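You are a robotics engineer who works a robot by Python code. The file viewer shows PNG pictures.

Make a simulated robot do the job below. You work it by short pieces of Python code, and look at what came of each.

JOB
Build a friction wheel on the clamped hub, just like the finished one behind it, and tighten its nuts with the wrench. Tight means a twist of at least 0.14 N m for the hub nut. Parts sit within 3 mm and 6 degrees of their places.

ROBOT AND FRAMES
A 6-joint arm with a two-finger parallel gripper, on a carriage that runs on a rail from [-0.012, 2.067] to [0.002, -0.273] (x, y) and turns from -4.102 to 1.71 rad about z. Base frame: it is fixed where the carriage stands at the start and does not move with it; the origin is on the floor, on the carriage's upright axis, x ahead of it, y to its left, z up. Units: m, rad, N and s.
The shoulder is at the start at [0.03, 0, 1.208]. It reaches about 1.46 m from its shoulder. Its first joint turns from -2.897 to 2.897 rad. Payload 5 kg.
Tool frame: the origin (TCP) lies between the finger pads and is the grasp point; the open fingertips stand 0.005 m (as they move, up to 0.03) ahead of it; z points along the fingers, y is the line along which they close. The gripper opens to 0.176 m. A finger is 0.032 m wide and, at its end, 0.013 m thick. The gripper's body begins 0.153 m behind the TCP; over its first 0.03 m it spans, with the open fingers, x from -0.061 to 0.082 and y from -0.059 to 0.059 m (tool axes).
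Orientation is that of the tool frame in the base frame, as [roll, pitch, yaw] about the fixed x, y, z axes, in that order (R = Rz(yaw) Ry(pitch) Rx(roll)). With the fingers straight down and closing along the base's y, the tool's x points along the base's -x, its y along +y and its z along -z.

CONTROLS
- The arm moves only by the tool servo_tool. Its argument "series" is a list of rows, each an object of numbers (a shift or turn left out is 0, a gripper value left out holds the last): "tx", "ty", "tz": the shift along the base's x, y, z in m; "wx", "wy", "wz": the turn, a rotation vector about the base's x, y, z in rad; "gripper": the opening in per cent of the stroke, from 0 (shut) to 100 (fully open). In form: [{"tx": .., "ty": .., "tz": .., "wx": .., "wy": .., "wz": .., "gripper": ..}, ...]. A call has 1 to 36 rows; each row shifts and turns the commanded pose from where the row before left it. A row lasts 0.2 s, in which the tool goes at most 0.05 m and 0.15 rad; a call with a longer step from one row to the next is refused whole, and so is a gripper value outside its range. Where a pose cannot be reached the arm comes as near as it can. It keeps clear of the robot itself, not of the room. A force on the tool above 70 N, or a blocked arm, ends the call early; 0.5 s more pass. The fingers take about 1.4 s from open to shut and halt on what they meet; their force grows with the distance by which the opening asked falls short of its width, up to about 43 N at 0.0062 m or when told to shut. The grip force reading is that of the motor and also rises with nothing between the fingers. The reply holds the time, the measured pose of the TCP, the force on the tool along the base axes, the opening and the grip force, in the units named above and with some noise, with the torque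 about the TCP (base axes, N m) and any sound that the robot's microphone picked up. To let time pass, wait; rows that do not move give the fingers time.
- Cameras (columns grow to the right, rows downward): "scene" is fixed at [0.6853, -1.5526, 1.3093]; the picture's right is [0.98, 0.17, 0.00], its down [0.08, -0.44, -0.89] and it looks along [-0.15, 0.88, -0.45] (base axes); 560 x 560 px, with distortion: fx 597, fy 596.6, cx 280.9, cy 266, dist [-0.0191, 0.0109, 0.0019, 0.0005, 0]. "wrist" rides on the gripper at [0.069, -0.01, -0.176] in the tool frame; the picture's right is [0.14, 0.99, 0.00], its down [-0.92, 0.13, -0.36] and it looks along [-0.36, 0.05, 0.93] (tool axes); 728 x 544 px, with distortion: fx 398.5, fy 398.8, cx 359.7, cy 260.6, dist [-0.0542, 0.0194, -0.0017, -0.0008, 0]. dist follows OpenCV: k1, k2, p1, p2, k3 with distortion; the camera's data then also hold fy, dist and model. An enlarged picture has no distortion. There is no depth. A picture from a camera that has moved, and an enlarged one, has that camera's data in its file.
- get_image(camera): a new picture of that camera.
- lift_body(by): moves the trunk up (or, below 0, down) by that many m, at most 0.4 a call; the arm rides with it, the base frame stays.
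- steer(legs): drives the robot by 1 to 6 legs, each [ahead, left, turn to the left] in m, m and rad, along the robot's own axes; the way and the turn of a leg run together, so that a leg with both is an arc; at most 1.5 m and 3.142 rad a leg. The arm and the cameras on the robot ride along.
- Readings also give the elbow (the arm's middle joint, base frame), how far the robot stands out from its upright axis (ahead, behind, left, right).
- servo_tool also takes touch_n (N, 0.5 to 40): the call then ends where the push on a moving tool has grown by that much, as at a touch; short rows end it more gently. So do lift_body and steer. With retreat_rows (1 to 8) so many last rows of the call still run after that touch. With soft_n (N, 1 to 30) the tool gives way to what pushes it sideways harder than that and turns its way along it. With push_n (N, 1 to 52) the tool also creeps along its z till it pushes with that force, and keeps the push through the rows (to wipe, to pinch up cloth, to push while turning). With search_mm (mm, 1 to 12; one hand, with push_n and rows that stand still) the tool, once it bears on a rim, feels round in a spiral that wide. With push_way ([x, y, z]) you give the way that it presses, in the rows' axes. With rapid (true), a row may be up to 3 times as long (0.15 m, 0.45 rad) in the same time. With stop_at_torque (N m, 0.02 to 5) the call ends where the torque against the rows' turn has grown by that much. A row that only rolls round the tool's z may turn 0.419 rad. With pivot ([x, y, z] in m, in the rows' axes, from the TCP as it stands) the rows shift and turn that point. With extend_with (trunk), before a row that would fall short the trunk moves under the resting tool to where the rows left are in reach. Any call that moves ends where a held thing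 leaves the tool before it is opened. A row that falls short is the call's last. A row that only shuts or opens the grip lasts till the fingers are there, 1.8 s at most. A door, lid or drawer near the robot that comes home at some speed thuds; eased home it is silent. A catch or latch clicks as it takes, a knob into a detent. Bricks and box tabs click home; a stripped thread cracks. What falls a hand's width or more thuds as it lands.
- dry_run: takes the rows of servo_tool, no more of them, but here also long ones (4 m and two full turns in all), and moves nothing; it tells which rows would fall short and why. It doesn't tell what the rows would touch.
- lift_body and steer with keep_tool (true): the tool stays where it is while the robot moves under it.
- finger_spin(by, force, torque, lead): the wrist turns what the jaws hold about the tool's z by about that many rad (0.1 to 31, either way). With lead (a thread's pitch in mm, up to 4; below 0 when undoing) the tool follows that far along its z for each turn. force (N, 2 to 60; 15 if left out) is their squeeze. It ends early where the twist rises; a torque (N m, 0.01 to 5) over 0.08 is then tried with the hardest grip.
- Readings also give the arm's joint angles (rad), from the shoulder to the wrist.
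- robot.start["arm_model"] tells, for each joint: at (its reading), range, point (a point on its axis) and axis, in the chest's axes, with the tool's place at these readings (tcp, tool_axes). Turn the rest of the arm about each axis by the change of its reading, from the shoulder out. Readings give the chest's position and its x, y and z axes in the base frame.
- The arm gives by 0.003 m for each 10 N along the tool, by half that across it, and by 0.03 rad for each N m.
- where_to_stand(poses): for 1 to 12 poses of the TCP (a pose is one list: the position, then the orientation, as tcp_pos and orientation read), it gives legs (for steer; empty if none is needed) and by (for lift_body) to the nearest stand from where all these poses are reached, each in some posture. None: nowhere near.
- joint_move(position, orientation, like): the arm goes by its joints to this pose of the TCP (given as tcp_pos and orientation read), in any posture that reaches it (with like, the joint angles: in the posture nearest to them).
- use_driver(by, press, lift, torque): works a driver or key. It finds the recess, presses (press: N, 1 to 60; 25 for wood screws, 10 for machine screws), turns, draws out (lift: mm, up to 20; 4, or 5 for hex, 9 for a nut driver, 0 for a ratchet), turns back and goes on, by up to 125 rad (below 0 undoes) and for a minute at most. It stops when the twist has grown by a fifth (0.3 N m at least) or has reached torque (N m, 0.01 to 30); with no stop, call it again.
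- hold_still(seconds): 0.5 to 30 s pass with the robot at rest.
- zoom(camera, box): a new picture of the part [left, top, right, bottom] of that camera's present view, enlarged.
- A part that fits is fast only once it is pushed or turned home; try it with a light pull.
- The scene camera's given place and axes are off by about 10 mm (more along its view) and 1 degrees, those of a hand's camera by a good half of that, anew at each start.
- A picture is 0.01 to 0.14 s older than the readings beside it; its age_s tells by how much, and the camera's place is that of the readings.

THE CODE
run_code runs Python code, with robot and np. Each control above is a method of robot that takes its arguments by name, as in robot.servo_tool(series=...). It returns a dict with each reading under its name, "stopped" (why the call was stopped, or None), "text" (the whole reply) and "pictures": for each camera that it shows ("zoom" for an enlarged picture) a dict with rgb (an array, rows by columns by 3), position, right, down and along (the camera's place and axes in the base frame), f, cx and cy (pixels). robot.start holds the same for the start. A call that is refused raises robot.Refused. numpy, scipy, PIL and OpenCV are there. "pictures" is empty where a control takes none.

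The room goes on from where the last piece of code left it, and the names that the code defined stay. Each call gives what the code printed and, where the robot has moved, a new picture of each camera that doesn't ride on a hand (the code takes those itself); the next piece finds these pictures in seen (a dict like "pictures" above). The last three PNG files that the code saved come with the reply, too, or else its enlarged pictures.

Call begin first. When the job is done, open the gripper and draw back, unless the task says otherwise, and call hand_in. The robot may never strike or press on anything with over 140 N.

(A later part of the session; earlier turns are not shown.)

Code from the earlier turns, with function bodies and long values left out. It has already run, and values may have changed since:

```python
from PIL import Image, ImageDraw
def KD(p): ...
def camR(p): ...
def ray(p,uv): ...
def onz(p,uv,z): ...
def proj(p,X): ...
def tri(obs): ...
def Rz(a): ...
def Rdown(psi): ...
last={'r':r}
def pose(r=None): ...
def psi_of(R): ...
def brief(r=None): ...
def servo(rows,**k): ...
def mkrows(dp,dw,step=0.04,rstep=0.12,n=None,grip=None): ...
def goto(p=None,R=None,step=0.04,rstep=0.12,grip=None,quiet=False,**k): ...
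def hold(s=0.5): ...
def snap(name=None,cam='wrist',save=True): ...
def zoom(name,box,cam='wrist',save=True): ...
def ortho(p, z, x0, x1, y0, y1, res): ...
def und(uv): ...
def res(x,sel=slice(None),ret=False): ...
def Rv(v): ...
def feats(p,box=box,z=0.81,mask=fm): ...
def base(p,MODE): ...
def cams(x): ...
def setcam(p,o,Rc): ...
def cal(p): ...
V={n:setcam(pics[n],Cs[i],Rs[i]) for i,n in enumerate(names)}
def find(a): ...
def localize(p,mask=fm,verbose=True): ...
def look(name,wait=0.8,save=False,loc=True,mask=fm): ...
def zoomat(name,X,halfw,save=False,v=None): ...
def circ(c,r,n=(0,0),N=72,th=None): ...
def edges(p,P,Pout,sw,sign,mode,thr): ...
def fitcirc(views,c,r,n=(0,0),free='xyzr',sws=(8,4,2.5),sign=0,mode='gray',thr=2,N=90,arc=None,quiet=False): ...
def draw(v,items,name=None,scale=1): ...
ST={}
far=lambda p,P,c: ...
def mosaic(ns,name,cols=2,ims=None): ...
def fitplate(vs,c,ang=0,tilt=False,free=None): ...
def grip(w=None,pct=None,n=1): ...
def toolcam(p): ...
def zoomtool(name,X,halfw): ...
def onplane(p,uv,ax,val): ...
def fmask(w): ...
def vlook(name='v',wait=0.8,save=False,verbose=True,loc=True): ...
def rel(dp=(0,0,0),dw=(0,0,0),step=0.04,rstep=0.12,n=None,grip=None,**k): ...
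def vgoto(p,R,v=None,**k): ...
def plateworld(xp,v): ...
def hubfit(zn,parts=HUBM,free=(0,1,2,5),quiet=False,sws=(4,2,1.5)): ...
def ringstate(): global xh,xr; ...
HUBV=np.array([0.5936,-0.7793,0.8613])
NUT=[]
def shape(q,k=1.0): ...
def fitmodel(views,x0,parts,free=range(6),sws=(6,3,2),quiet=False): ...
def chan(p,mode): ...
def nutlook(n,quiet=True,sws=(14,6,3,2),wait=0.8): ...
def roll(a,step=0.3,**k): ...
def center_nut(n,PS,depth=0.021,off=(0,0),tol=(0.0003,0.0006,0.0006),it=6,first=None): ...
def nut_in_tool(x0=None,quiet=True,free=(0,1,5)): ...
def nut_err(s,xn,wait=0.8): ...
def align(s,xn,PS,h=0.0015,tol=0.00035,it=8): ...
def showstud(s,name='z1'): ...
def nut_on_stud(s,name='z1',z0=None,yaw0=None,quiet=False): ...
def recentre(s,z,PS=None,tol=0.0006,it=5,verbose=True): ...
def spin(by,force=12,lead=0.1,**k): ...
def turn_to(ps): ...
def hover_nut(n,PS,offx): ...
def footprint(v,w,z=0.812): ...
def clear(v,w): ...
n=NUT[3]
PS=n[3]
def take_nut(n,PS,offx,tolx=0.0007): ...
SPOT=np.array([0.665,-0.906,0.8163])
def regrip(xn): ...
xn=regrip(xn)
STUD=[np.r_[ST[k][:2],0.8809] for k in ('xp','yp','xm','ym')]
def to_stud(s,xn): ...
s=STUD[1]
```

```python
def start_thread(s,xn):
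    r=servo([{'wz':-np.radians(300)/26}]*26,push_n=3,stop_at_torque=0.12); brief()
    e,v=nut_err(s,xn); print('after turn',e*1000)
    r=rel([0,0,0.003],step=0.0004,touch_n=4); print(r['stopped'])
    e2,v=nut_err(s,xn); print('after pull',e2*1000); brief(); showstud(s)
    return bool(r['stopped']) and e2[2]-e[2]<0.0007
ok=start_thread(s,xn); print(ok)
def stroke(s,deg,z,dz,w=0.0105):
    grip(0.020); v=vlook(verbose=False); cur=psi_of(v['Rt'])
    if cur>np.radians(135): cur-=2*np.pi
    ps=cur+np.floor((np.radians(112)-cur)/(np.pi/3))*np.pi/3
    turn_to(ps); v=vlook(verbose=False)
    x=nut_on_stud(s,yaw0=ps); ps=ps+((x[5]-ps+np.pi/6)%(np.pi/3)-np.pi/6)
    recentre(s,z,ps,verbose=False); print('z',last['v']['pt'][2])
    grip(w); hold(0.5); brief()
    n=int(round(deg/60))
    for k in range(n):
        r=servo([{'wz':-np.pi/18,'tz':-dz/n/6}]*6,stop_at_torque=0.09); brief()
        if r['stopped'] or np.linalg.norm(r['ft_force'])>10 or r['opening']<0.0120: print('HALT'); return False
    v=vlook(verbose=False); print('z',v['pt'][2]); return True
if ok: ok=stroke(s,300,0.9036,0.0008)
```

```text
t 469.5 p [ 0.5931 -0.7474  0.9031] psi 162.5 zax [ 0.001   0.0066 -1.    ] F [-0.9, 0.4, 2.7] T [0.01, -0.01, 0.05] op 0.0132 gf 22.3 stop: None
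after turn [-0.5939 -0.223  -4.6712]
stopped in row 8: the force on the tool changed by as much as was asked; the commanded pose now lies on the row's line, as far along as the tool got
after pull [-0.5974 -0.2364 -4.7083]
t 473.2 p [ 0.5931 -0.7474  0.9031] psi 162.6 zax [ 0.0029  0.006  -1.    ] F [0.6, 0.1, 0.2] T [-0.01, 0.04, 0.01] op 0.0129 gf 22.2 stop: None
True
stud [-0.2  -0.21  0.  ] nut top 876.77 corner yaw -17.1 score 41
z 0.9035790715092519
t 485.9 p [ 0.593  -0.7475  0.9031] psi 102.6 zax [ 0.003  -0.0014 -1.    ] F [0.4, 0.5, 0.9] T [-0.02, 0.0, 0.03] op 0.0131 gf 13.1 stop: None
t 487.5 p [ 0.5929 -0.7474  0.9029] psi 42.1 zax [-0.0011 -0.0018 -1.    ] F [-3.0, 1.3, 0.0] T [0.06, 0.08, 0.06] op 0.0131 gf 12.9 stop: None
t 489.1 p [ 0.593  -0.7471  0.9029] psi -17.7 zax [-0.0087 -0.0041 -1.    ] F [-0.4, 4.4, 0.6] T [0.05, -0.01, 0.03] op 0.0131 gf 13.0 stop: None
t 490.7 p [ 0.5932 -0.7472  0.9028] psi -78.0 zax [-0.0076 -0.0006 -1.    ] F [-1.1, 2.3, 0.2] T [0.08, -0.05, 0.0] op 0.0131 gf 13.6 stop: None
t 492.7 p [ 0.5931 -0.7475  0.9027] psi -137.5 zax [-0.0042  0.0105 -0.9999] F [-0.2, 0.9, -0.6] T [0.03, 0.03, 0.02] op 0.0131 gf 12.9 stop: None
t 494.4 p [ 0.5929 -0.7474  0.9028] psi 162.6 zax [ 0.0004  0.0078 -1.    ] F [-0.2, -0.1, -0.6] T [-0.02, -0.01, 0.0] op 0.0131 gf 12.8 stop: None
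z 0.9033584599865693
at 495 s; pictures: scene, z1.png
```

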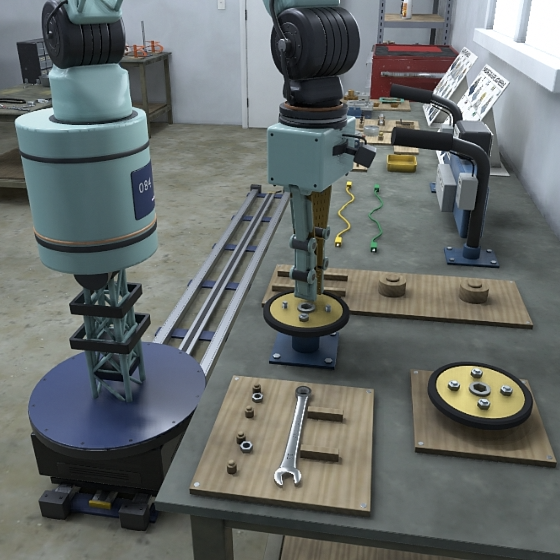

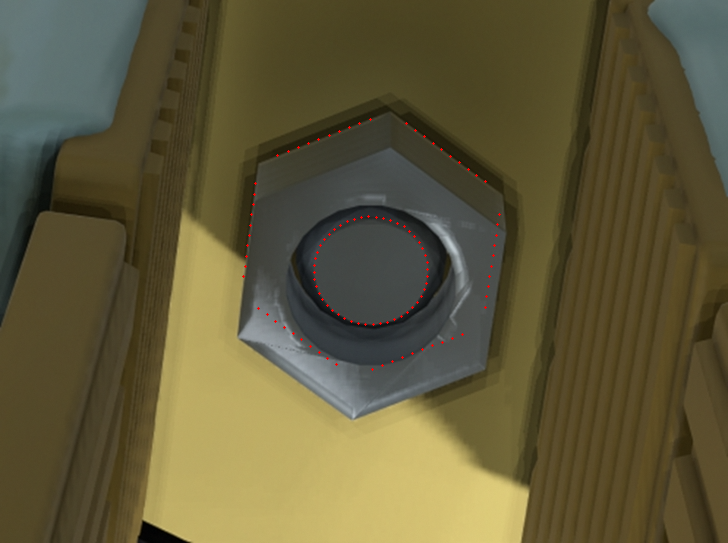

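```python
NUTS=[([0,0,0],('hex',0.0075),0,'gray',60,1,1),([0,0,-0.0065],('hex',0.0075),0,'gray',60,-1,1)]
def nut_on_stud(s,name='z1',z0=None,yaw0=None,quiet=False,hw=0.014):
    v=last['v']; zoomat(name,s,hw); p=V[name]
    c=fitcirc([name],s,0.00297,free='xy',sign=0,sws=(8,4,2),N=40,thr=1,quiet=True)
    best=None
    for zz in ([z0] if z0 else [0.8782,0.8797,0.8812,0.8827]):
      for yy in ([yaw0] if yaw0 is not None else np.radians([0,15,30,45])):
        try: x,it=fitmodel([name],np.r_[c[:2],zz,0,0,yy],NUTS,free=[2,5],sws=(8,4,2),quiet=True)
        except Exception: continue
        sc=0
        for P,q in zip(it,NUTS):
            cc=x[:3]+q[0]; e,nr,ok=edges(p,P,cc+(P-cc)*1.05,1.5,0,'gray',1)
            sc+=(ok&(((P-cc)[:,:2]@(cc-p['position'])[:2])*q[5]>0)).sum()
        if best is None or sc>best[0]: best=(sc,x,it)
    sc,x,it=best; draw(name,it+[c],name)
    x[5]=(x[5]+np.pi/6)%(np.pi/3)-np.pi/6
    if not quiet: print('stud',np.round((c[:3]-s)*1000,2),'nut top %.2f'%(x[2]*1000),'corner yaw %.1f'%np.degrees(x[5]),'score',sc)
    return x
ok=stroke(s,300,0.9027,0.0005)
if ok: ok=stroke(s,180,0.9022,0.0)
grip(0.020); v=vlook(); x=nut_on_stud(s)
```

```text
stud [-0.16 -0.28  0.  ] nut top 882.34 corner yaw -17.6 score 57
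z 0.9026042970117454
t 510.9 p [ 0.5943 -0.7483  0.9041] psi 102.2 zax [-0.0062 -0.0024 -1.    ] F [-3.1, -0.8, -0.8] T [-0.01, 0.09, -0.02] op 0.0133 gf 13.0 stop: None
t 512.5 p [ 0.594  -0.7483  0.9039] psi 42.7 zax [-0.0053  0.0028 -1.    ] F [-4.7, -1.0, 0.0] T [-0.01, 0.09, 0.02] op 0.0133 gf 12.5 stop: None
t 514.1 p [ 0.5939 -0.7481  0.9037] psi -17.7 zax [ 0.0002  0.0006 -1.    ] F [-3.0, -1.3, -0.9] T [-0.02, 0.01, -0.02] op 0.0133 gf 12.7 stop: None
t 515.7 p [ 0.594  -0.7481  0.9036] psi -77.6 zax [-0.0008  0.0008 -1.    ] F [-5.1, -1.6, 0.2] T [-0.07, 0.14, 0.0] op 0.0133 gf 12.6 stop: None
t 517.2 p [ 0.5926 -0.7467  0.9025] psi -137.8 zax [-0.0026 -0.0045 -1.    ] F [-3.4, -1.3, 0.1] T [-0.01, 0.12, 0.0] op 0.0133 gf 13.3 stop: None
t 519.4 p [ 0.5926 -0.7468  0.9024] psi 162.6 zax [-0.0008 -0.0025 -1.    ] F [-2.0, -0.4, -2.7] T [-0.02, 0.11, -0.03] op 0.0133 gf 12.7 stop: None
z 0.9019488054969501
stud [-0.29 -0.07  0.  ] nut top 881.26 corner yaw -17.5 score 55
z 0.9016455478090984
t 538.6 p [ 0.5935 -0.7471  0.9018] psi 102.7 zax [ 0.0023  0.0015 -1.    ] F [0.2, 0.2, 0.7] T [-0.02, 0.01, 0.02] op 0.0135 gf 12.3 stop: None
t 540.3 p [ 0.5926 -0.7475  0.9027] psi 42.2 zax [ 0.0011  0.0002 -1.    ] F [0.0, 0.9, 0.5] T [0.02, 0.01, 0.04] op 0.0135 gf 12.7 stop: None
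t 542.4 p [ 0.5926 -0.7473  0.9026] psi -17.3 zax [-0.0011 -0.0034 -1.    ] F [0.9, -0.1, -0.2] T [-0.02, 0.05, -0.03] op 0.0135 gf 12.8 stop: None
t 544.6 p [ 0.5928 -0.7474  0.9032] psi -77.5 zax [-0.0053  0.0029 -1.    ] F [-0.5, 0.8, -2.1] T [0.0, 0.02, -0.03] op 0.0135 gf 13.9 stop: None
z 0.9020835882221532
loc n 61 med 0.29 d [-0.84  0.37 -0.2  -0.12  1.14  0.65]
  vis p [ 0.5938 -0.7474  0.9023] psi -77.40 zax [-0.0058  0.0025] | read [ 0.5939 -0.7472  0.9021]
stud [0.18 0.09 0.  ] nut top 880.62 corner yaw -17.2 score 53
at 548 s; pictures: scene, z1.png
```

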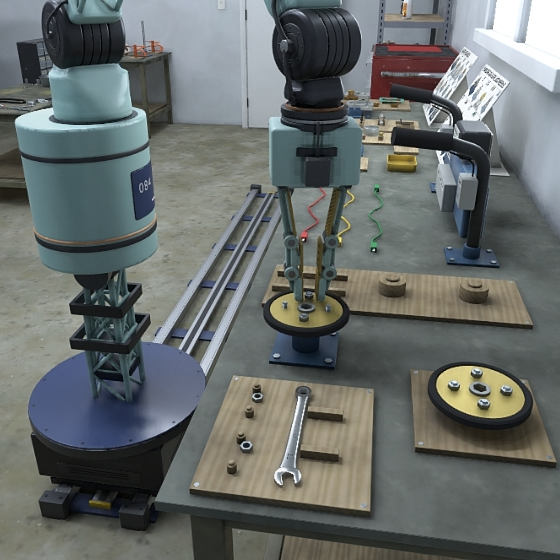

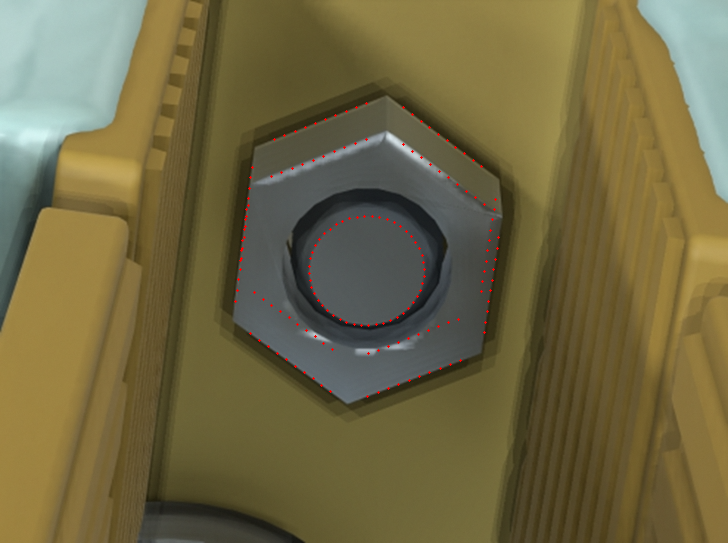

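```python
ok=stroke(s,180,0.9017,0.0)
grip(0.020); v=vlook(); x=nut_on_stud(s)
rel([0,0,0.012],step=0.003); rel([0,0,0.04],step=0.02); brief()
n=NUT[2]; PS=np.radians(-50.5)
x,t,v=hover_nut(n,PS,0.0045); print(clear(v,0.020),clear(v,0.013))
zoomat('z1',n[:3],0.04); draw('z1',[footprint(v,0.02)],'z1');
```

```text
stud [-0.13 -0.19  0.  ] nut top 880.59 corner yaw -17.6 score 57
z 0.901845416327121
t 556.4 p [ 0.5938 -0.747   0.9019] psi 102.5 zax [-0.0043 -0.002  -1.    ] F [-0.6, 0.2, -0.4] T [-0.01, -0.03, -0.03] op 0.013 gf 12.2 stop: None
t 558.1 p [ 0.594  -0.7471  0.9017] psi 42.4 zax [-0.0011  0.0012 -1.    ] F [-0.3, -0.7, 0.5] T [0.01, -0.01, 0.03] op 0.013 gf 12.4 stop: None
t 560.2 p [ 0.5941 -0.7473  0.9016] psi -17.2 zax [-0.0008  0.0009 -1.    ] F [-0.3, 1.0, -2.5] T [0.01, -0.01, 0.0] op 0.013 gf 12.4 stop: None
t 561.8 p [ 0.5922 -0.7474  0.9024] psi -77.7 zax [-0.0024  0.0036 -1.    ] F [0.1, -0.7, -3.5] T [-0.02, 0.0, -0.05] op 0.013 gf 12.7 stop: None
z 0.9018928532983794
loc n 71 med 0.28 d [-0.04 -1.09 -0.46 -0.35 -0.54 -0.32]
  vis p [ 0.5938 -0.7479  0.9027] psi -77.29 zax [-0.0026  0.003 ] | read [ 0.5936 -0.747   0.9036]
stud [0.18 0.05 0.  ] nut top 880.04 corner yaw -18.3 score 58
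t 566.7 p [ 0.5934 -0.7482  0.9539] psi -77.3 zax [ 0.0001  0.0021 -1.    ] F [0.9, 0.4, 0.1] T [0.06, 0.06, 0.0] op 0.0194 gf 0.0 stop: None
  err [1.06 0.44 1.36] dpsi -0.1 zax [-0.0033 -0.0086]
  err [-0.01 -0.13 -0.41] dpsi -0.0 zax [-0.004  -0.0082]
[np.float64(82.2), np.float64(36.7), np.float64(4.6), np.float64(1.1)] [np.float64(83.8), np.float64(37.5), np.float64(1.6), np.float64(4.5)]
at 575 s; pictures: scene, z0.png, z1.png
```

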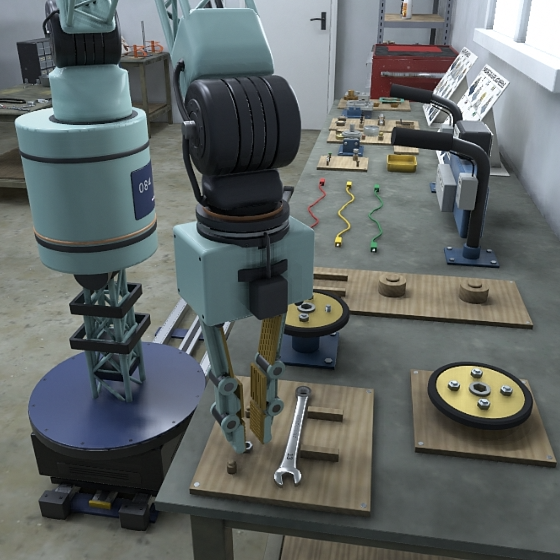

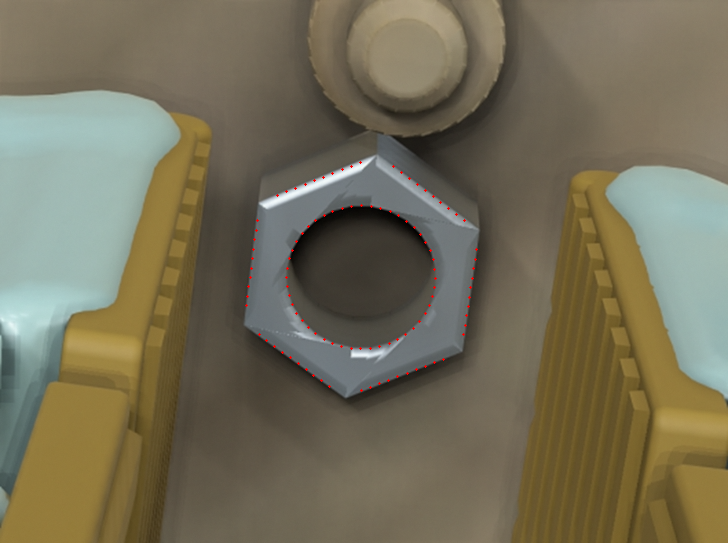

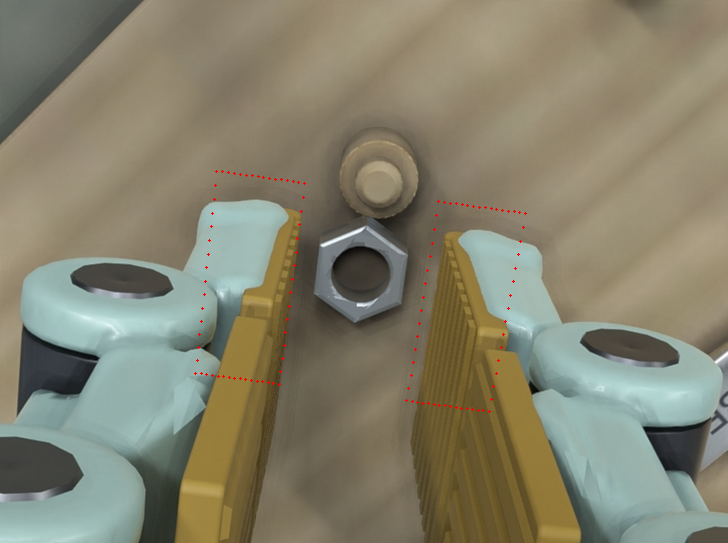

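```python
grip(0.0172); print(last['r']['opening'])
x,t,v=center_nut(n,PS,depth=0.0209,off=(0.0045,0),tol=(0.0007,0.0007,0.0005),it=8)
assert not last['r']['stopped']
grip(0.009); hold(0.5); brief()
x,t,v=nutlook(n,quiet=False); print('in tool',t*1000); xn=np.r_[t,0,0,0]
r=rel([0,0,0.02],step=0.003,touch_n=5); assert not r['stopped']
v=vlook(verbose=False); brief(); nut_in_tool(xn,quiet=False)
assert last['r']['gripper_force']>15
xn=regrip(xn)
```

```text
0.0173
  err [ 0.08 -0.15 17.12] dpsi -0.0 zax [-0.003  -0.0084]
  err [0.28 0.03 0.34] dpsi -0.0 zax [ 0.0045 -0.0074]
t 580.5 p [ 0.5569 -1.0184  0.8391] psi -50.6 zax [ 0.0044 -0.0029 -1.    ] F [0.3, 0.1, 0.3] T [0.02, -0.05, -0.02] op 0.0132 gf 21.3 stop: None
model c [  554.49 -1016.12   816.33] tilt [0. 0.] yaw 11.41 n 76 med 0.30 in 65
in tool [ 4.6908  0.1906 21.4449]
t 583.9 p [ 0.5574 -1.0191  0.8583] psi -50.5 zax [ 0.0044 -0.0028 -1.    ] F [-0.8, 0.1, 0.4] T [0.01, -0.02, -0.04] op 0.0132 gf 21.3 stop: None
model c [ 4.66 -0.05 21.44] tilt [0. 0.] yaw -2.03 n 46 med 0.44 in 29
stopped in row 8: the force on the tool changed by as much as was asked; the commanded pose now lies on the row's line, as far along as the tool got
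set down at [ 0.6651 -0.9058  0.8162]
model c [ 665.04 -905.92  816.3 ] tilt [0. 0.] yaw 1.03 n 107 med 0.53 in 94
  err [ 4.65 -0.03  1.41] dpsi -0.9 zax [ 0.0006 -0.0001]
  err [ 0.05 -0.22  0.18] dpsi 0.1 zax [-0.0009  0.0001]
t 600.7 p [ 0.6643 -0.9048  0.839 ] psi 1.1 zax [-0.001   0.0016 -1.    ] F [0.2, -0.3, 0.3] T [0.02, 0.02, -0.02] op 0.0129 gf 21.8 stop: None
model c [ 665.24 -905.47  816.3 ] tilt [0. 0.] yaw 1.58 n 100 med 0.51 in 83
in tool [ 0.0324  0.1903 21.337 ]
at 602 s; pictures: scene, z1.png, z0.png
```

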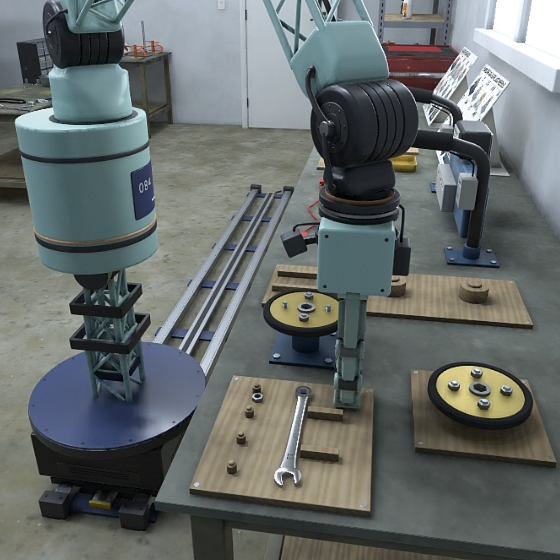

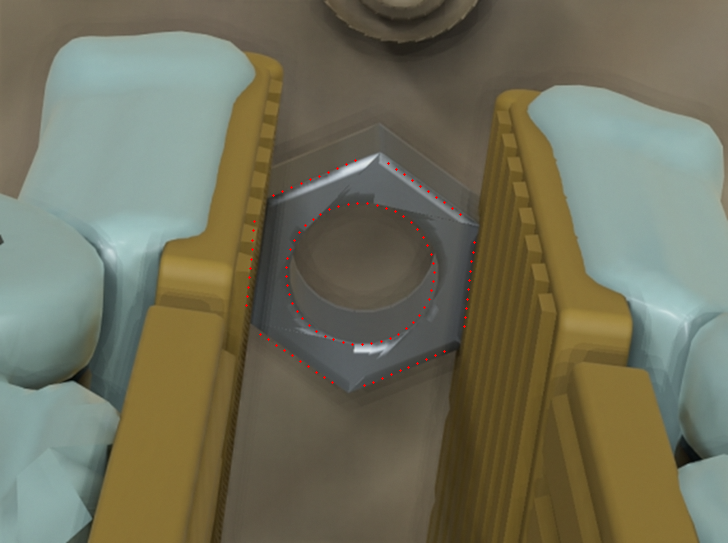

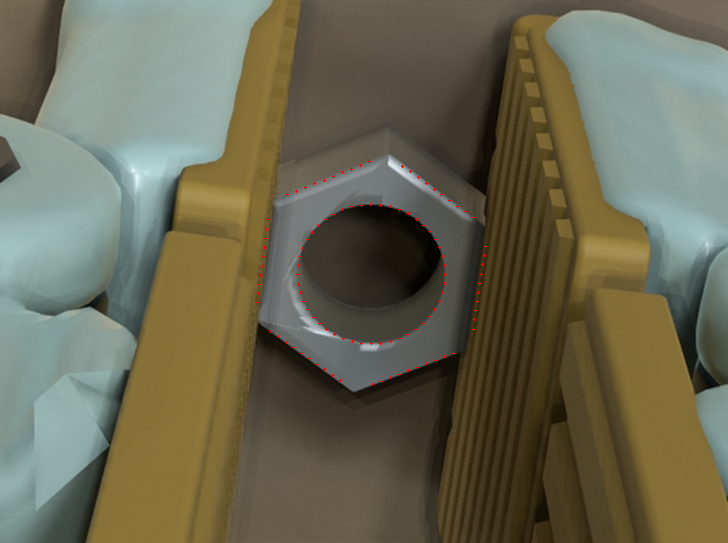

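```python
s=STUD[0]; e=to_stud(s,xn)
assert -0.0042<e[2]<-0.0026
ok=start_thread(s,xn); print(ok)
```

```text
t 609.1 p [ 0.6258 -0.7816  0.9175] psi 103.0 zax [-0.0041  0.0062 -1.    ] F [-0.7, -0.1, 0.0] T [0.05, -0.02, -0.03] op 0.013 gf 22.2 stop: None
  e [ 0.52 -1.99  7.98] zax [-0.0003  0.0063]
  e [0.03 0.11 2.26] zax [-0.0008  0.0068]
t 615.5 p [ 0.6254 -0.779   0.9057] psi 102.9 zax [-0.0027  0.0045 -1.    ] F [-0.8, -0.3, 0.9] T [-0.02, 0.02, 0.01] op 0.013 gf 21.7 stop: stopped in row 16: the force on the tool changed by as much as was asked; the commanded pose now lies on the row's line, as far along as the tool got
on stud [-0.4215  0.3761 -3.6313] [-0.0008  0.0049]
t 622.0 p [ 0.6256 -0.779   0.9046] psi 162.6 zax [-0.0017 -0.0053 -1.    ] F [-0.3, -2.9, 3.0] T [-0.08, 0.03, 0.0] op 0.0132 gf 21.4 stop: None
after turn [-0.6566 -0.2621 -5.1803]
stopped in row 6: the force on the tool changed by as much as was asked; the commanded pose now lies on the row's line, as far along as the tool got
after pull [-0.6662 -0.287  -5.0952]
t 625.3 p [ 0.6256 -0.779   0.9046] psi 162.7 zax [-0.0017 -0.0053 -1.    ] F [0.0, -0.7, -0.2] T [-0.03, -0.02, 0.0] op 0.0128 gf 21.8 stop: None
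True
at 625 s; pictures: scene, z1.png
```

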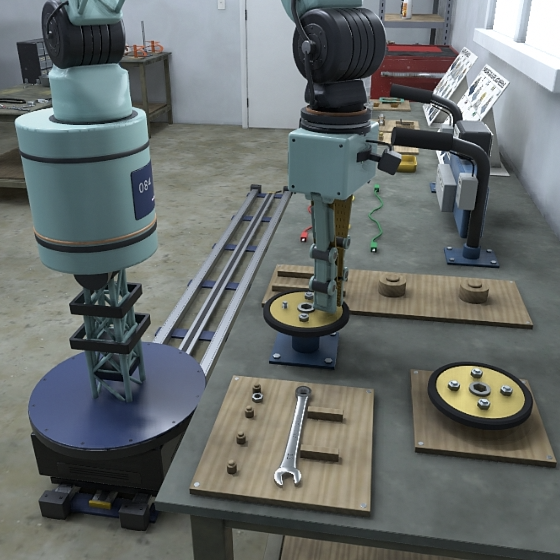

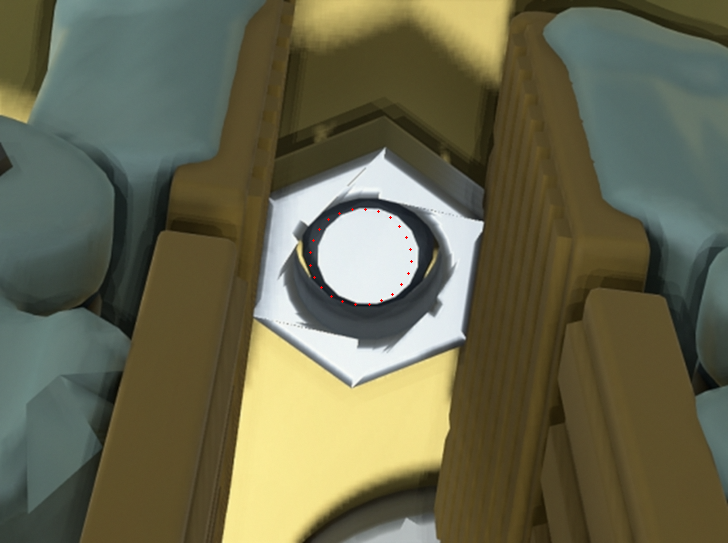

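```python
def rundown(s):
    for deg,z,dz in ((300,0.9034,0.0008),(300,0.9025,0.0005),(180,0.9020,0.0)):
        if not stroke(s,deg,z,dz): return None
    grip(0.020); v=vlook(verbose=False); x=nut_on_stud(s)
    if x[2]>0.8803:
        if not stroke(s,180 if x[2]>0.8805 else 120,0.9017,0.0): return None
        grip(0.020); v=vlook(verbose=False); x=nut_on_stud(s)
    return x
x=rundown(s)
```

```text
stud [-0.19 -0.34  0.  ] nut top 883.30 corner yaw -17.1 score 55
z 0.9026724047130941
t 643.4 p [ 0.6259 -0.7797  0.9056] psi 103.2 zax [-0.0018  0.0006 -1.    ] F [0.6, -0.1, 0.2] T [0.0, 0.0, -0.03] op 0.0132 gf 13.2 stop: None
t 645.2 p [ 0.6257 -0.7795  0.9054] psi 42.7 zax [-0.0033 -0.0009 -1.    ] F [-0.3, -0.3, 0.4] T [0.01, -0.02, 0.05] op 0.0132 gf 13.2 stop: None
t 646.8 p [ 0.6257 -0.779   0.9037] psi -17.3 zax [-0.0039  0.0008 -1.    ] F [-0.1, 0.5, 0.1] T [-0.02, 0.0, 0.01] op 0.0132 gf 13.3 stop: None
t 648.3 p [ 0.6258 -0.7788  0.9035] psi -77.4 zax [-0.0015  0.0038 -1.    ] F [-0.1, 0.4, 0.0] T [0.0, -0.04, 0.02] op 0.0132 gf 13.0 stop: None
t 649.9 p [ 0.626  -0.7789  0.9033] psi -137.4 zax [ 0.0012  0.0046 -1.    ] F [0.4, 0.6, 0.0] T [0.02, -0.01, 0.02] op 0.0132 gf 12.4 stop: None
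t 651.7 p [ 0.6261 -0.7792  0.9032] psi 162.7 zax [-0.0008  0.0009 -1.    ] F [0.9, 1.1, -0.7] T [-0.03, -0.17, 0.01] op 0.0132 gf 12.9 stop: None
z 0.9029968981272984
stud [ 0.14 -0.21  0.  ] nut top 881.02 corner yaw -17.6 score 36
z 0.902127953630731
t 667.5 p [ 0.6254 -0.7786  0.9031] psi 102.5 zax [ 0.003  -0.0014 -1.    ] F [-0.6, 0.5, 1.3] T [0.01, 0.01, 0.02] op 0.0133 gf 12.6 stop: None
t 669.6 p [ 0.626  -0.7787  0.903 ] psi 42.4 zax [ 0.0018 -0.0005 -1.    ] F [2.7, 0.9, -3.4] T [0.02, -0.09, 0.05] op 0.0133 gf 13.3 stop: None
t 671.3 p [ 0.6254 -0.7796  0.9036] psi -17.7 zax [ 0.0017 -0.0012 -1.    ] F [0.1, -2.1, -0.5] T [0.03, 0.01, -0.02] op 0.0133 gf 14.0 stop: None
t 672.8 p [ 0.6251 -0.7796  0.9038] psi -77.9 zax [ 0.0018 -0.0057 -1.    ] F [1.0, -3.0, -3.1] T [-0.08, -0.02, 0.02] op 0.0133 gf 13.3 stop: None
t 674.4 p [ 0.6249 -0.7795  0.9039] psi -137.8 zax [ 0.0082 -0.0001 -1.    ] F [-1.2, -1.6, -0.1] T [0.02, -0.01, -0.02] op 0.0133 gf 13.7 stop: None
t 676.0 p [ 0.6251 -0.7793  0.904 ] psi 162.2 zax [ 0.0002 -0.0091 -1.    ] F [1.2, -2.9, -0.7] T [-0.09, -0.06, 0.03] op 0.0133 gf 13.0 stop: None
z 0.9028927126618813
stud [ 0.32 -0.16  0.  ] nut top 881.95 corner yaw -17.2 score 37
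z 0.9018855933418256
t 691.6 p [ 0.6265 -0.7785  0.9026] psi 102.7 zax [-0.0016 -0.0003 -1.    ] F [0.0, -0.1, -0.3] T [0.01, 0.0, -0.01] op 0.0132 gf 12.5 stop: None
t 693.9 p [ 0.6268 -0.7787  0.9025] psi 42.6 zax [ 0.0005  0.0039 -1.    ] F [0.2, 0.0, -3.6] T [-0.03, 0.01, -0.01] op 0.0132 gf 12.6 stop: None
t 695.8 p [ 0.6268 -0.7789  0.9024] psi -17.5 zax [ 0.0005 -0.0018 -1.    ] F [0.2, -3.0, -3.4] T [-0.11, 0.06, 0.02] op 0.0132 gf 12.3 stop: None
t 697.3 p [ 0.6255 -0.7804  0.9033] psi -77.3 zax [-0.0061  0.0017 -1.    ] F [0.5, -2.6, -0.5] T [-0.01, 0.03, -0.02] op 0.0132 gf 12.3 stop: None
z 0.9025500218749709
stud [0.2  0.02 0.  ] nut top 880.64 corner yaw -17.5 score 55
stud [ 0.03 -0.27  0.  ] nut top 879.52 corner yaw -17.1 score 38
z 0.9021637953219424
t 708.9 p [ 0.6257 -0.7796  0.9031] psi 102.7 zax [-0.0027  0.0004 -1.    ] F [-0.8, -1.1, -0.2] T [0.02, 0.02, -0.01] op 0.0132 gf 12.3 stop: None
t 711.1 p [ 0.626  -0.7797  0.903 ] psi 42.4 zax [ 0.0011  0.0018 -1.    ] F [0.2, -2.1, -0.6] T [-0.04, -0.07, -0.01] op 0.0132 gf 12.2 stop: None
t 712.7 p [ 0.6261 -0.7798  0.903 ] psi -17.9 zax [-0.0036 -0.0079 -1.    ] F [-1.2, -2.5, -0.2] T [-0.18, 0.01, 0.02] op 0.0132 gf 12.7 stop: None
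t 714.3 p [ 0.6263 -0.7787  0.9028] psi -77.7 zax [-0.002   0.0016 -1.    ] F [-2.2, -4.8, 0.4] T [-0.1, 0.11, 0.05] op 0.0132 gf 12.6 stop: None
z 0.9020647566876239
stud [ 0.23 -0.    0.  ] nut top 879.98 corner yaw -18.7 score 56
at 717 s; pictures: scene, z1.png
```

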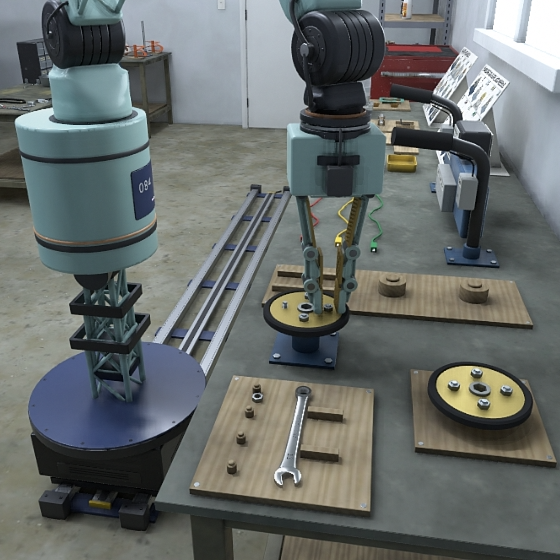

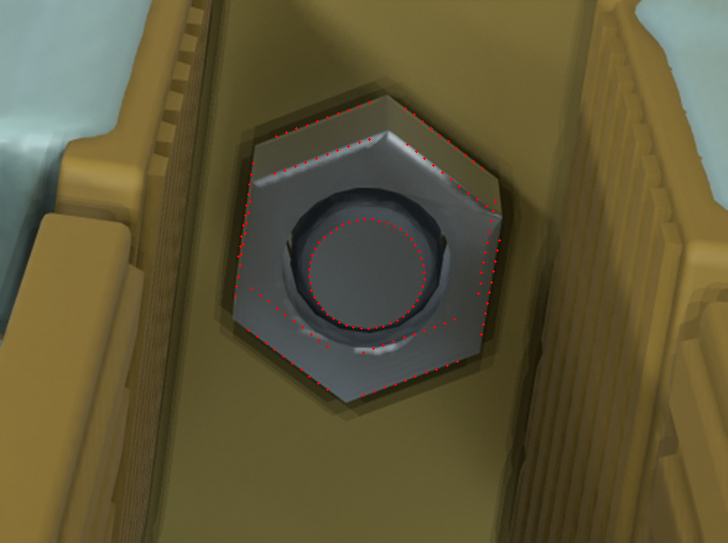

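```python
rel([0,0,0.012],step=0.003); rel([0,0,0.04],step=0.02); brief()
n=NUT[0]; PS=n[3]+np.pi/3
x,t,v=hover_nut(n,PS,-0.0088); print(clear(v,0.020),clear(v,0.013))
zoomat('z1',n[:3],0.04); draw('z1',[footprint(v,0.02)],'z1');
```

```text
t 719.4 p [ 0.6263 -0.7776  0.9556] psi -77.3 zax [ 0.0059 -0.0007 -1.    ] F [0.4, 0.2, -0.4] T [0.05, 0.1, 0.0] op 0.0198 gf 0.1 stop: None
  err [-0.22  0.34  2.12] dpsi 0.3 zax [ 0.0023 -0.0089]
  err [-0.1   0.31 -0.14] dpsi 0.2 zax [ 0.003  -0.0076]
[np.float64(3.6), np.float64(6.4), np.float64(50.2), np.float64(97.9)] [np.float64(2.6), np.float64(4.0), np.float64(49.9), np.float64(97.9)]
at 730 s; pictures: scene, z0.png, z1.png
```

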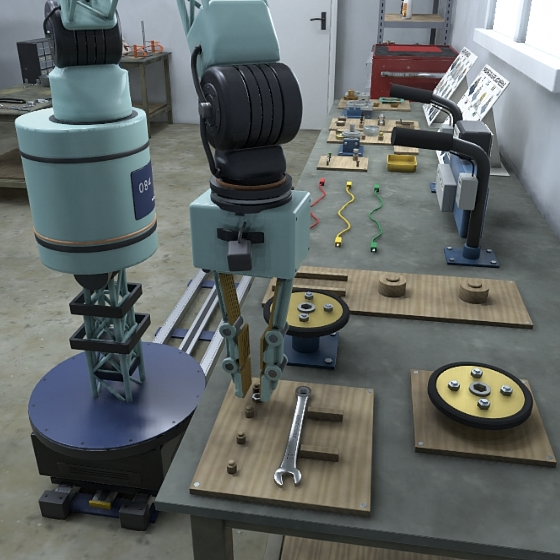

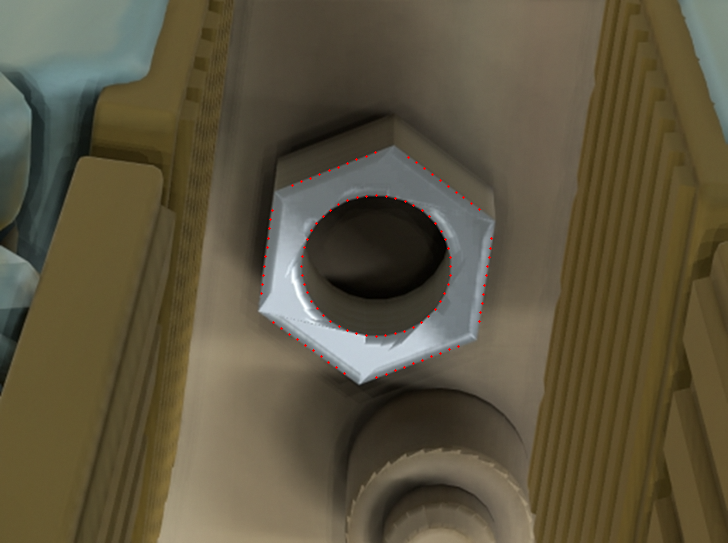

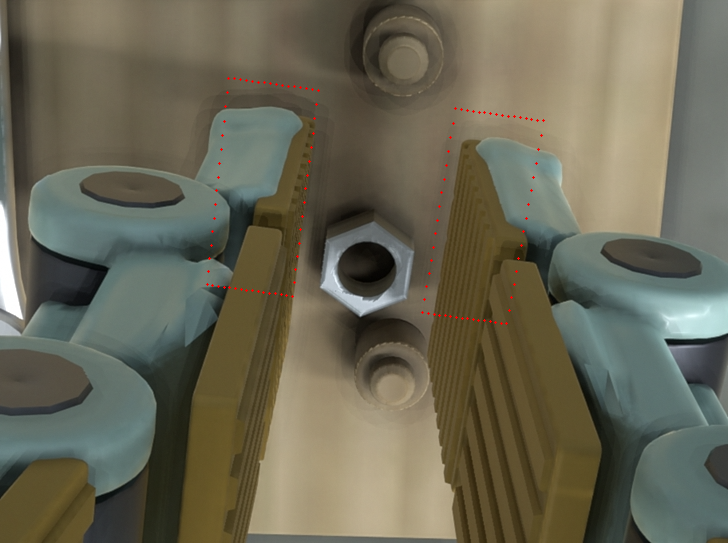

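```python
xn=take_nut(n,PS,-0.0088)
r=rel([0,0,0.02],step=0.003,touch_n=5); assert not r['stopped']
v=vlook(verbose=False); brief(); nut_in_tool(xn,quiet=False)
assert last['r']['gripper_force']>15
xn=regrip(xn)
```

```text
err [-0.14  0.32 17.76] dpsi 0.2 zax [ 0.0028 -0.0078]
  err [-0.61  0.41  0.29] dpsi -0.2 zax [ 0.001  -0.0001]
t 735.7 p [ 0.5478 -0.9309  0.8387] psi 83.6 zax [-0.0078 -0.0011 -1.    ] F [-0.5, 0.4, -0.6] T [-0.01, 0.03, -0.01] op 0.0129 gf 21.2 stop: None
model c [ 548.67 -923.11  816.35] tilt [0. 0.] yaw 24.47 n 101 med 0.29 in 90
in tool [-9.4004  0.1929 21.2448]
t 739.1 p [ 0.5471 -0.9311  0.8573] psi 83.6 zax [-0.0078 -0.0011 -1.    ] F [-0.6, 0.3, 0.1] T [-0.02, 0.0, -0.01] op 0.0129 gf 21.4 stop: None
model c [-9.42  0.19 21.24] tilt [0. 0.] yaw -0.02 n 70 med 0.35 in 52
stopped in row 6: the force on the tool changed by as much as was asked; the commanded pose now lies on the row's line, as far along as the tool got
set down at [ 0.6656 -0.906   0.8161]
model c [ 665.45 -905.93  816.3 ] tilt [0. 0.] yaw -0.82 n 108 med 0.49 in 97
  err [-9.37  0.02  1.17] dpsi 0.5 zax [-0.0022  0.0001]
  err [-0.53 -0.04  0.13] dpsi 0.1 zax [-0.002   0.0002]
  err [ 0.53 -0.24  0.1 ] dpsi 0.0 zax [-0.0025 -0.    ]
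  err [-0.48 -0.02  0.13] dpsi 0.1 zax [-0.0017  0.0002]
  err [ 0.51  0.55 -0.59] dpsi 0.1 zax [-0.0018 -0.0002]
  err [ 0.26 -0.43  0.56] dpsi 0.0 zax [-0.002 -0.   ]
  err [ 0.3  -0.39 -0.49] dpsi 0.1 zax [-0.0022  0.0002]
t 762.9 p [ 0.6653 -0.9059  0.838 ] psi -0.8 zax [-0.003  -0.0004 -1.    ] F [0.1, -1.0, 0.0] T [0.02, 0.01, -0.04] op 0.0126 gf 22.2 stop: None
model c [ 665.5  -905.61  816.3 ] tilt [0. 0.] yaw -1.40 n 99 med 0.50 in 86
in tool [ 0.3072  0.1823 20.4058]
at 764 s; pictures: scene, z1.png, z0.png
```

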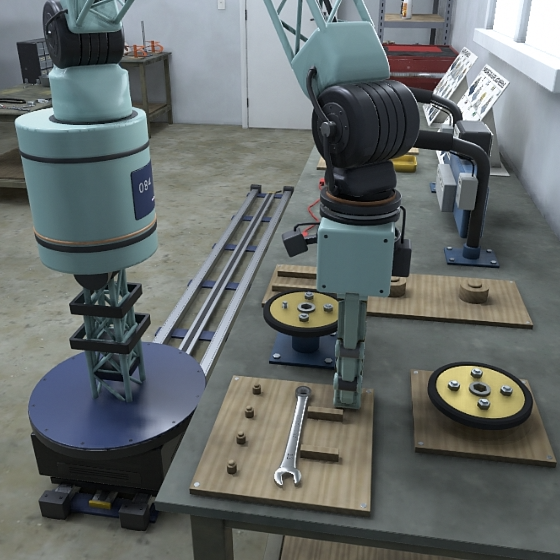

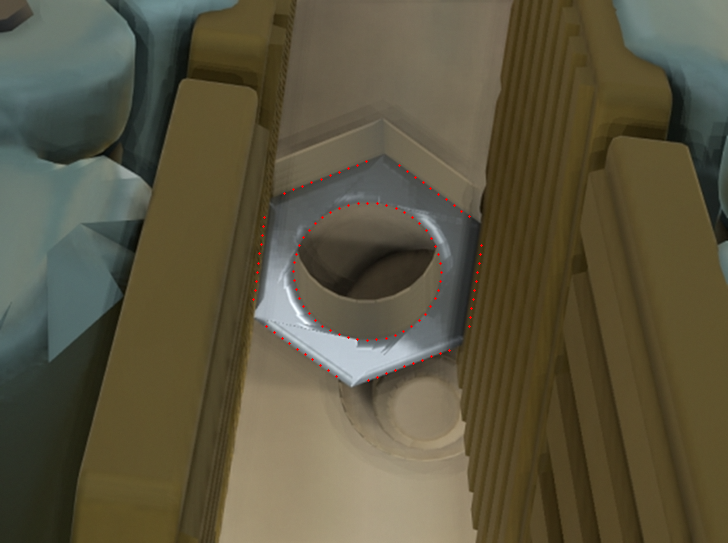

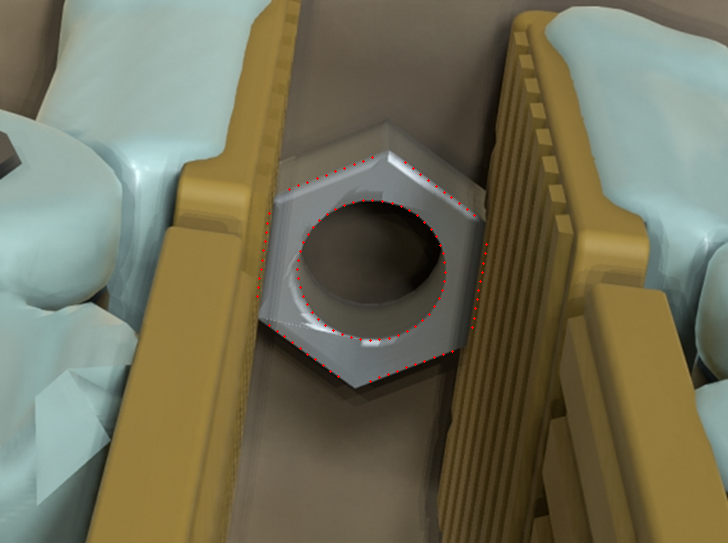

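```python
s=STUD[2]; e=to_stud(s,xn)
assert -0.0042<e[2]<-0.0026
ok=start_thread(s,xn); print(ok)
```

```text
t 772.1 p [ 0.5616 -0.7788  0.9153] psi 103.2 zax [ 0.0006  0.0001 -1.    ] F [-0.2, 0.5, 0.7] T [-0.02, 0.01, 0.02] op 0.0126 gf 21.8 stop: None
  e [-0.68 -0.11  6.69] zax [0.0004 0.0003]
  e [ 0.12 -0.04  1.82] zax [0.0014 0.0004]
t 777.9 p [ 0.5615 -0.7789  0.9048] psi 103.2 zax [ 0.0006  0.0001 -1.    ] F [-0.3, -0.9, -0.4] T [0.02, -0.02, 0.01] op 0.0126 gf 22.4 stop: stopped in row 14: the force on the tool changed by as much as was asked; the commanded pose now lies on the row's line, as far along as the tool got
on stud [-0.4181 -0.0029 -3.1336] [0.0018 0.0001]
t 784.5 p [ 0.5609 -0.7797  0.9038] psi 162.6 zax [ 0.0046 -0.0021 -1.    ] F [1.1, -3.7, 1.9] T [-0.07, 0.0, 0.04] op 0.0126 gf 22.1 stop: None
after turn [-0.2758 -0.2752 -4.7127]
stopped in row 7: the force on the tool changed by as much as was asked; the commanded pose now lies on the row's line, as far along as the tool got
after pull [-0.3537 -0.3448 -4.6975]
t 788.0 p [ 0.5609 -0.7798  0.9037] psi 162.8 zax [ 0.0011  0.0003 -1.    ] F [-0.7, -1.2, 0.5] T [-0.05, -0.01, -0.02] op 0.0126 gf 22.0 stop: None
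True
at 788 s; pictures: scene, z1.png
```

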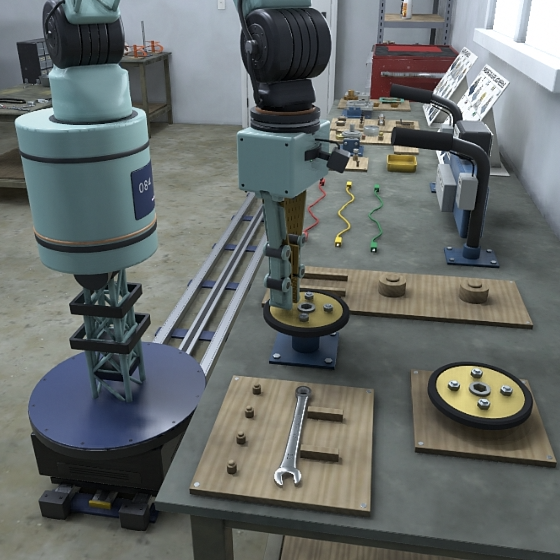

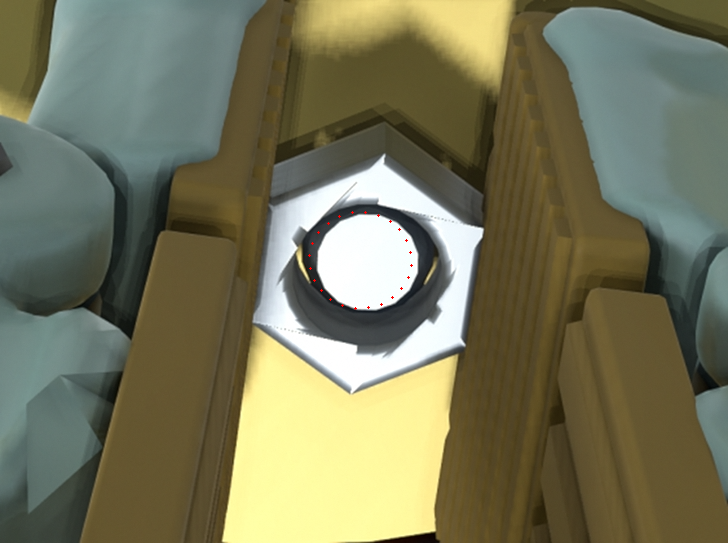

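```python
x=rundown(s)
assert x is not None
rel([0,0,0.012],step=0.003); rel([0,0,0.02],step=0.02); grip(0.13)
turn_to(-np.pi/2); goto([HUBV[0],HUBV[1],0.92],Rdown(-np.pi/2),quiet=True); v=vlook()
NS=[nut_on_stud(STUD[i],f's{i}') for i in range(4)]
mosaic(None,'m1',ims=[np.array(Image.open(f's{i}.png')) for i in range(4)])
zoomat('z0',HUBV+[0,0,0.01],0.065,True)
```

```text
stud [-0.35 -0.08  0.  ] nut top 883.30 corner yaw -17.1 score 57
z 0.9032620604671819
t 801.9 p [ 0.5627 -0.7792  0.9038] psi 103.2 zax [-0.0016 -0.0004 -1.    ] F [-0.5, -0.4, -0.2] T [-0.02, 0.0, 0.01] op 0.0132 gf 13.0 stop: None
t 803.5 p [ 0.5625 -0.7789  0.9035] psi 42.9 zax [-0.0006 -0.0082 -1.    ] F [-0.2, 0.0, 0.5] T [-0.02, 0.0, -0.02] op 0.0132 gf 13.3 stop: None
t 805.7 p [ 0.5626 -0.7789  0.9036] psi -16.7 zax [-0.0027 -0.0019 -1.    ] F [0.5, -0.4, -2.5] T [-0.03, 0.02, -0.03] op 0.0132 gf 13.3 stop: None
t 807.4 p [ 0.5627 -0.779   0.9035] psi -77.0 zax [-0.0048  0.005  -1.    ] F [-0.4, 1.0, -3.5] T [0.03, 0.0, 0.0] op 0.0132 gf 13.3 stop: None
t 809.1 p [ 0.5627 -0.7791  0.9037] psi -137.1 zax [-0.0024  0.004  -1.    ] F [0.2, 0.5, 0.3] T [0.05, 0.03, 0.0] op 0.0132 gf 13.6 stop: None
t 811.1 p [ 0.5627 -0.7791  0.9037] psi 162.9 zax [ 0.0011  0.0034 -1.    ] F [0.2, 0.5, -0.3] T [0.13, 0.03, 0.01] op 0.0132 gf 13.2 stop: None
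z 0.9030576121510896
stud [-0.24 -0.27  0.  ] nut top 882.28 corner yaw -17.1 score 56
z 0.9020182207872408
t 831.0 p [ 0.5607 -0.7789  0.9027] psi 102.9 zax [-0.0023 -0.0016 -1.    ] F [0.2, 0.0, 0.6] T [-0.01, -0.02, 0.02] op 0.0133 gf 11.9 stop: None
t 833.3 p [ 0.5609 -0.779   0.9025] psi 42.9 zax [-0.0017  0.0033 -1.    ] F [0.3, 0.1, -2.4] T [0.03, -0.01, 0.03] op 0.0133 gf 12.6 stop: None
t 835.1 p [ 0.5608 -0.7792  0.9025] psi -17.3 zax [ 0.0023  0.0041 -1.    ] F [-1.2, 0.4, -2.4] T [0.05, -0.01, 0.0] op 0.0133 gf 12.6 stop: None
t 836.6 p [ 0.5607 -0.7793  0.9024] psi -77.3 zax [ 0.0006  0.0001 -1.    ] F [-1.1, 0.4, -2.8] T [0.01, 0.0, -0.01] op 0.0133 gf 12.5 stop: None
t 838.2 p [ 0.5605 -0.779   0.9024] psi -137.3 zax [-0.0012 -0.006  -1.    ] F [-0.1, 2.5, -2.4] T [0.09, -0.03, -0.02] op 0.0133 gf 12.2 stop: None
t 839.8 p [ 0.5605 -0.779   0.9027] psi 162.9 zax [-0.0002  0.0028 -1.    ] F [0.5, 2.2, -4.5] T [0.0, -0.2, 0.01] op 0.0133 gf 12.6 stop: None
z 0.9022494632916751
stud [-0.26 -0.21  0.  ] nut top 881.22 corner yaw -16.5 score 53
z 0.9016616097891065
t 857.7 p [ 0.5615 -0.7799  0.9016] psi 103.3 zax [-0.0053  0.007  -1.    ] F [-0.2, -0.4, 0.5] T [-0.01, 0.01, 0.02] op 0.0131 gf 12.2 stop: None
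t 859.3 p [ 0.5614 -0.7798  0.9014] psi 43.0 zax [ 0.0025  0.0002 -1.    ] F [-3.1, -0.8, 0.8] T [0.03, 0.05, 0.0] op 0.0131 gf 12.1 stop: None
t 860.9 p [ 0.5616 -0.7797  0.9012] psi -16.8 zax [-0.0013 -0.0044 -1.    ] F [-1.2, -1.0, 0.0] T [-0.06, 0.01, 0.04] op 0.0131 gf 12.8 stop: None
t 862.5 p [ 0.5614 -0.7799  0.9012] psi -76.9 zax [ 0.0034 -0.0033 -1.    ] F [0.4, -0.5, -0.4] T [-0.1, -0.16, 0.01] op 0.0131 gf 12.7 stop: None
z 0.9011179142684398
stud [0.06 0.12 0.  ] nut top 880.64 corner yaw -16.5 score 55
stud [-0.27 -0.41  0.  ] nut top 880.63 corner yaw -16.5 score 56
z 0.9019806691116181
t 873.5 p [ 0.5617 -0.7779  0.9017] psi 103.4 zax [-0.0037  0.0043 -1.    ] F [-3.3, -0.9, -0.3] T [0.0, 0.05, -0.01] op 0.0131 gf 13.2 stop: None
t 875.3 p [ 0.5619 -0.7781  0.9015] psi 43.3 zax [ 0.0012  0.006  -1.    ] F [0.7, -0.3, 0.1] T [0.04, 0.0, -0.03] op 0.0131 gf 12.7 stop: None
t 876.8 p [ 0.562  -0.7783  0.9013] psi -16.9 zax [ 0.004  -0.0039 -1.    ] F [-3.0, 0.0, 0.2] T [0.0, 0.04, 0.02] op 0.0131 gf 12.6 stop: None
t 878.5 p [ 0.5623 -0.7791  0.901 ] psi -77.0 zax [-0.004 -0.003 -1.   ] F [-2.7, -0.8, 0.4] T [0.21, 0.13, 0.03] op 0.0131 gf 12.7 stop: None
z 0.9014620428565576
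stud [0.1  0.06 0.  ] nut top 880.05 corner yaw -17.6 score 58
loc n 123 med 0.19 d [-0.5   0.32 -0.44 -0.21  0.11  0.35]
  vis p [ 0.593  -0.7786  0.919 ] psi -90.01 zax [ 0.002  -0.0004] | read [ 0.5938 -0.7784  0.92  ]
stud [ 0.25 -0.05  0.  ] nut top 880.03 corner yaw -18.0 score 59
stud [ 0.19 -0.02  0.  ] nut top 880.17 corner yaw -17.1 score 45
stud [ 0.22 -0.04  0.  ] nut top 880.04 corner yaw -18.1 score 59
stud [ 0.21 -0.03  0.  ] nut top 878.76 corner yaw -11.5 score 57
at 887 s; pictures: scene, s3.png, m1.png, z0.png
```

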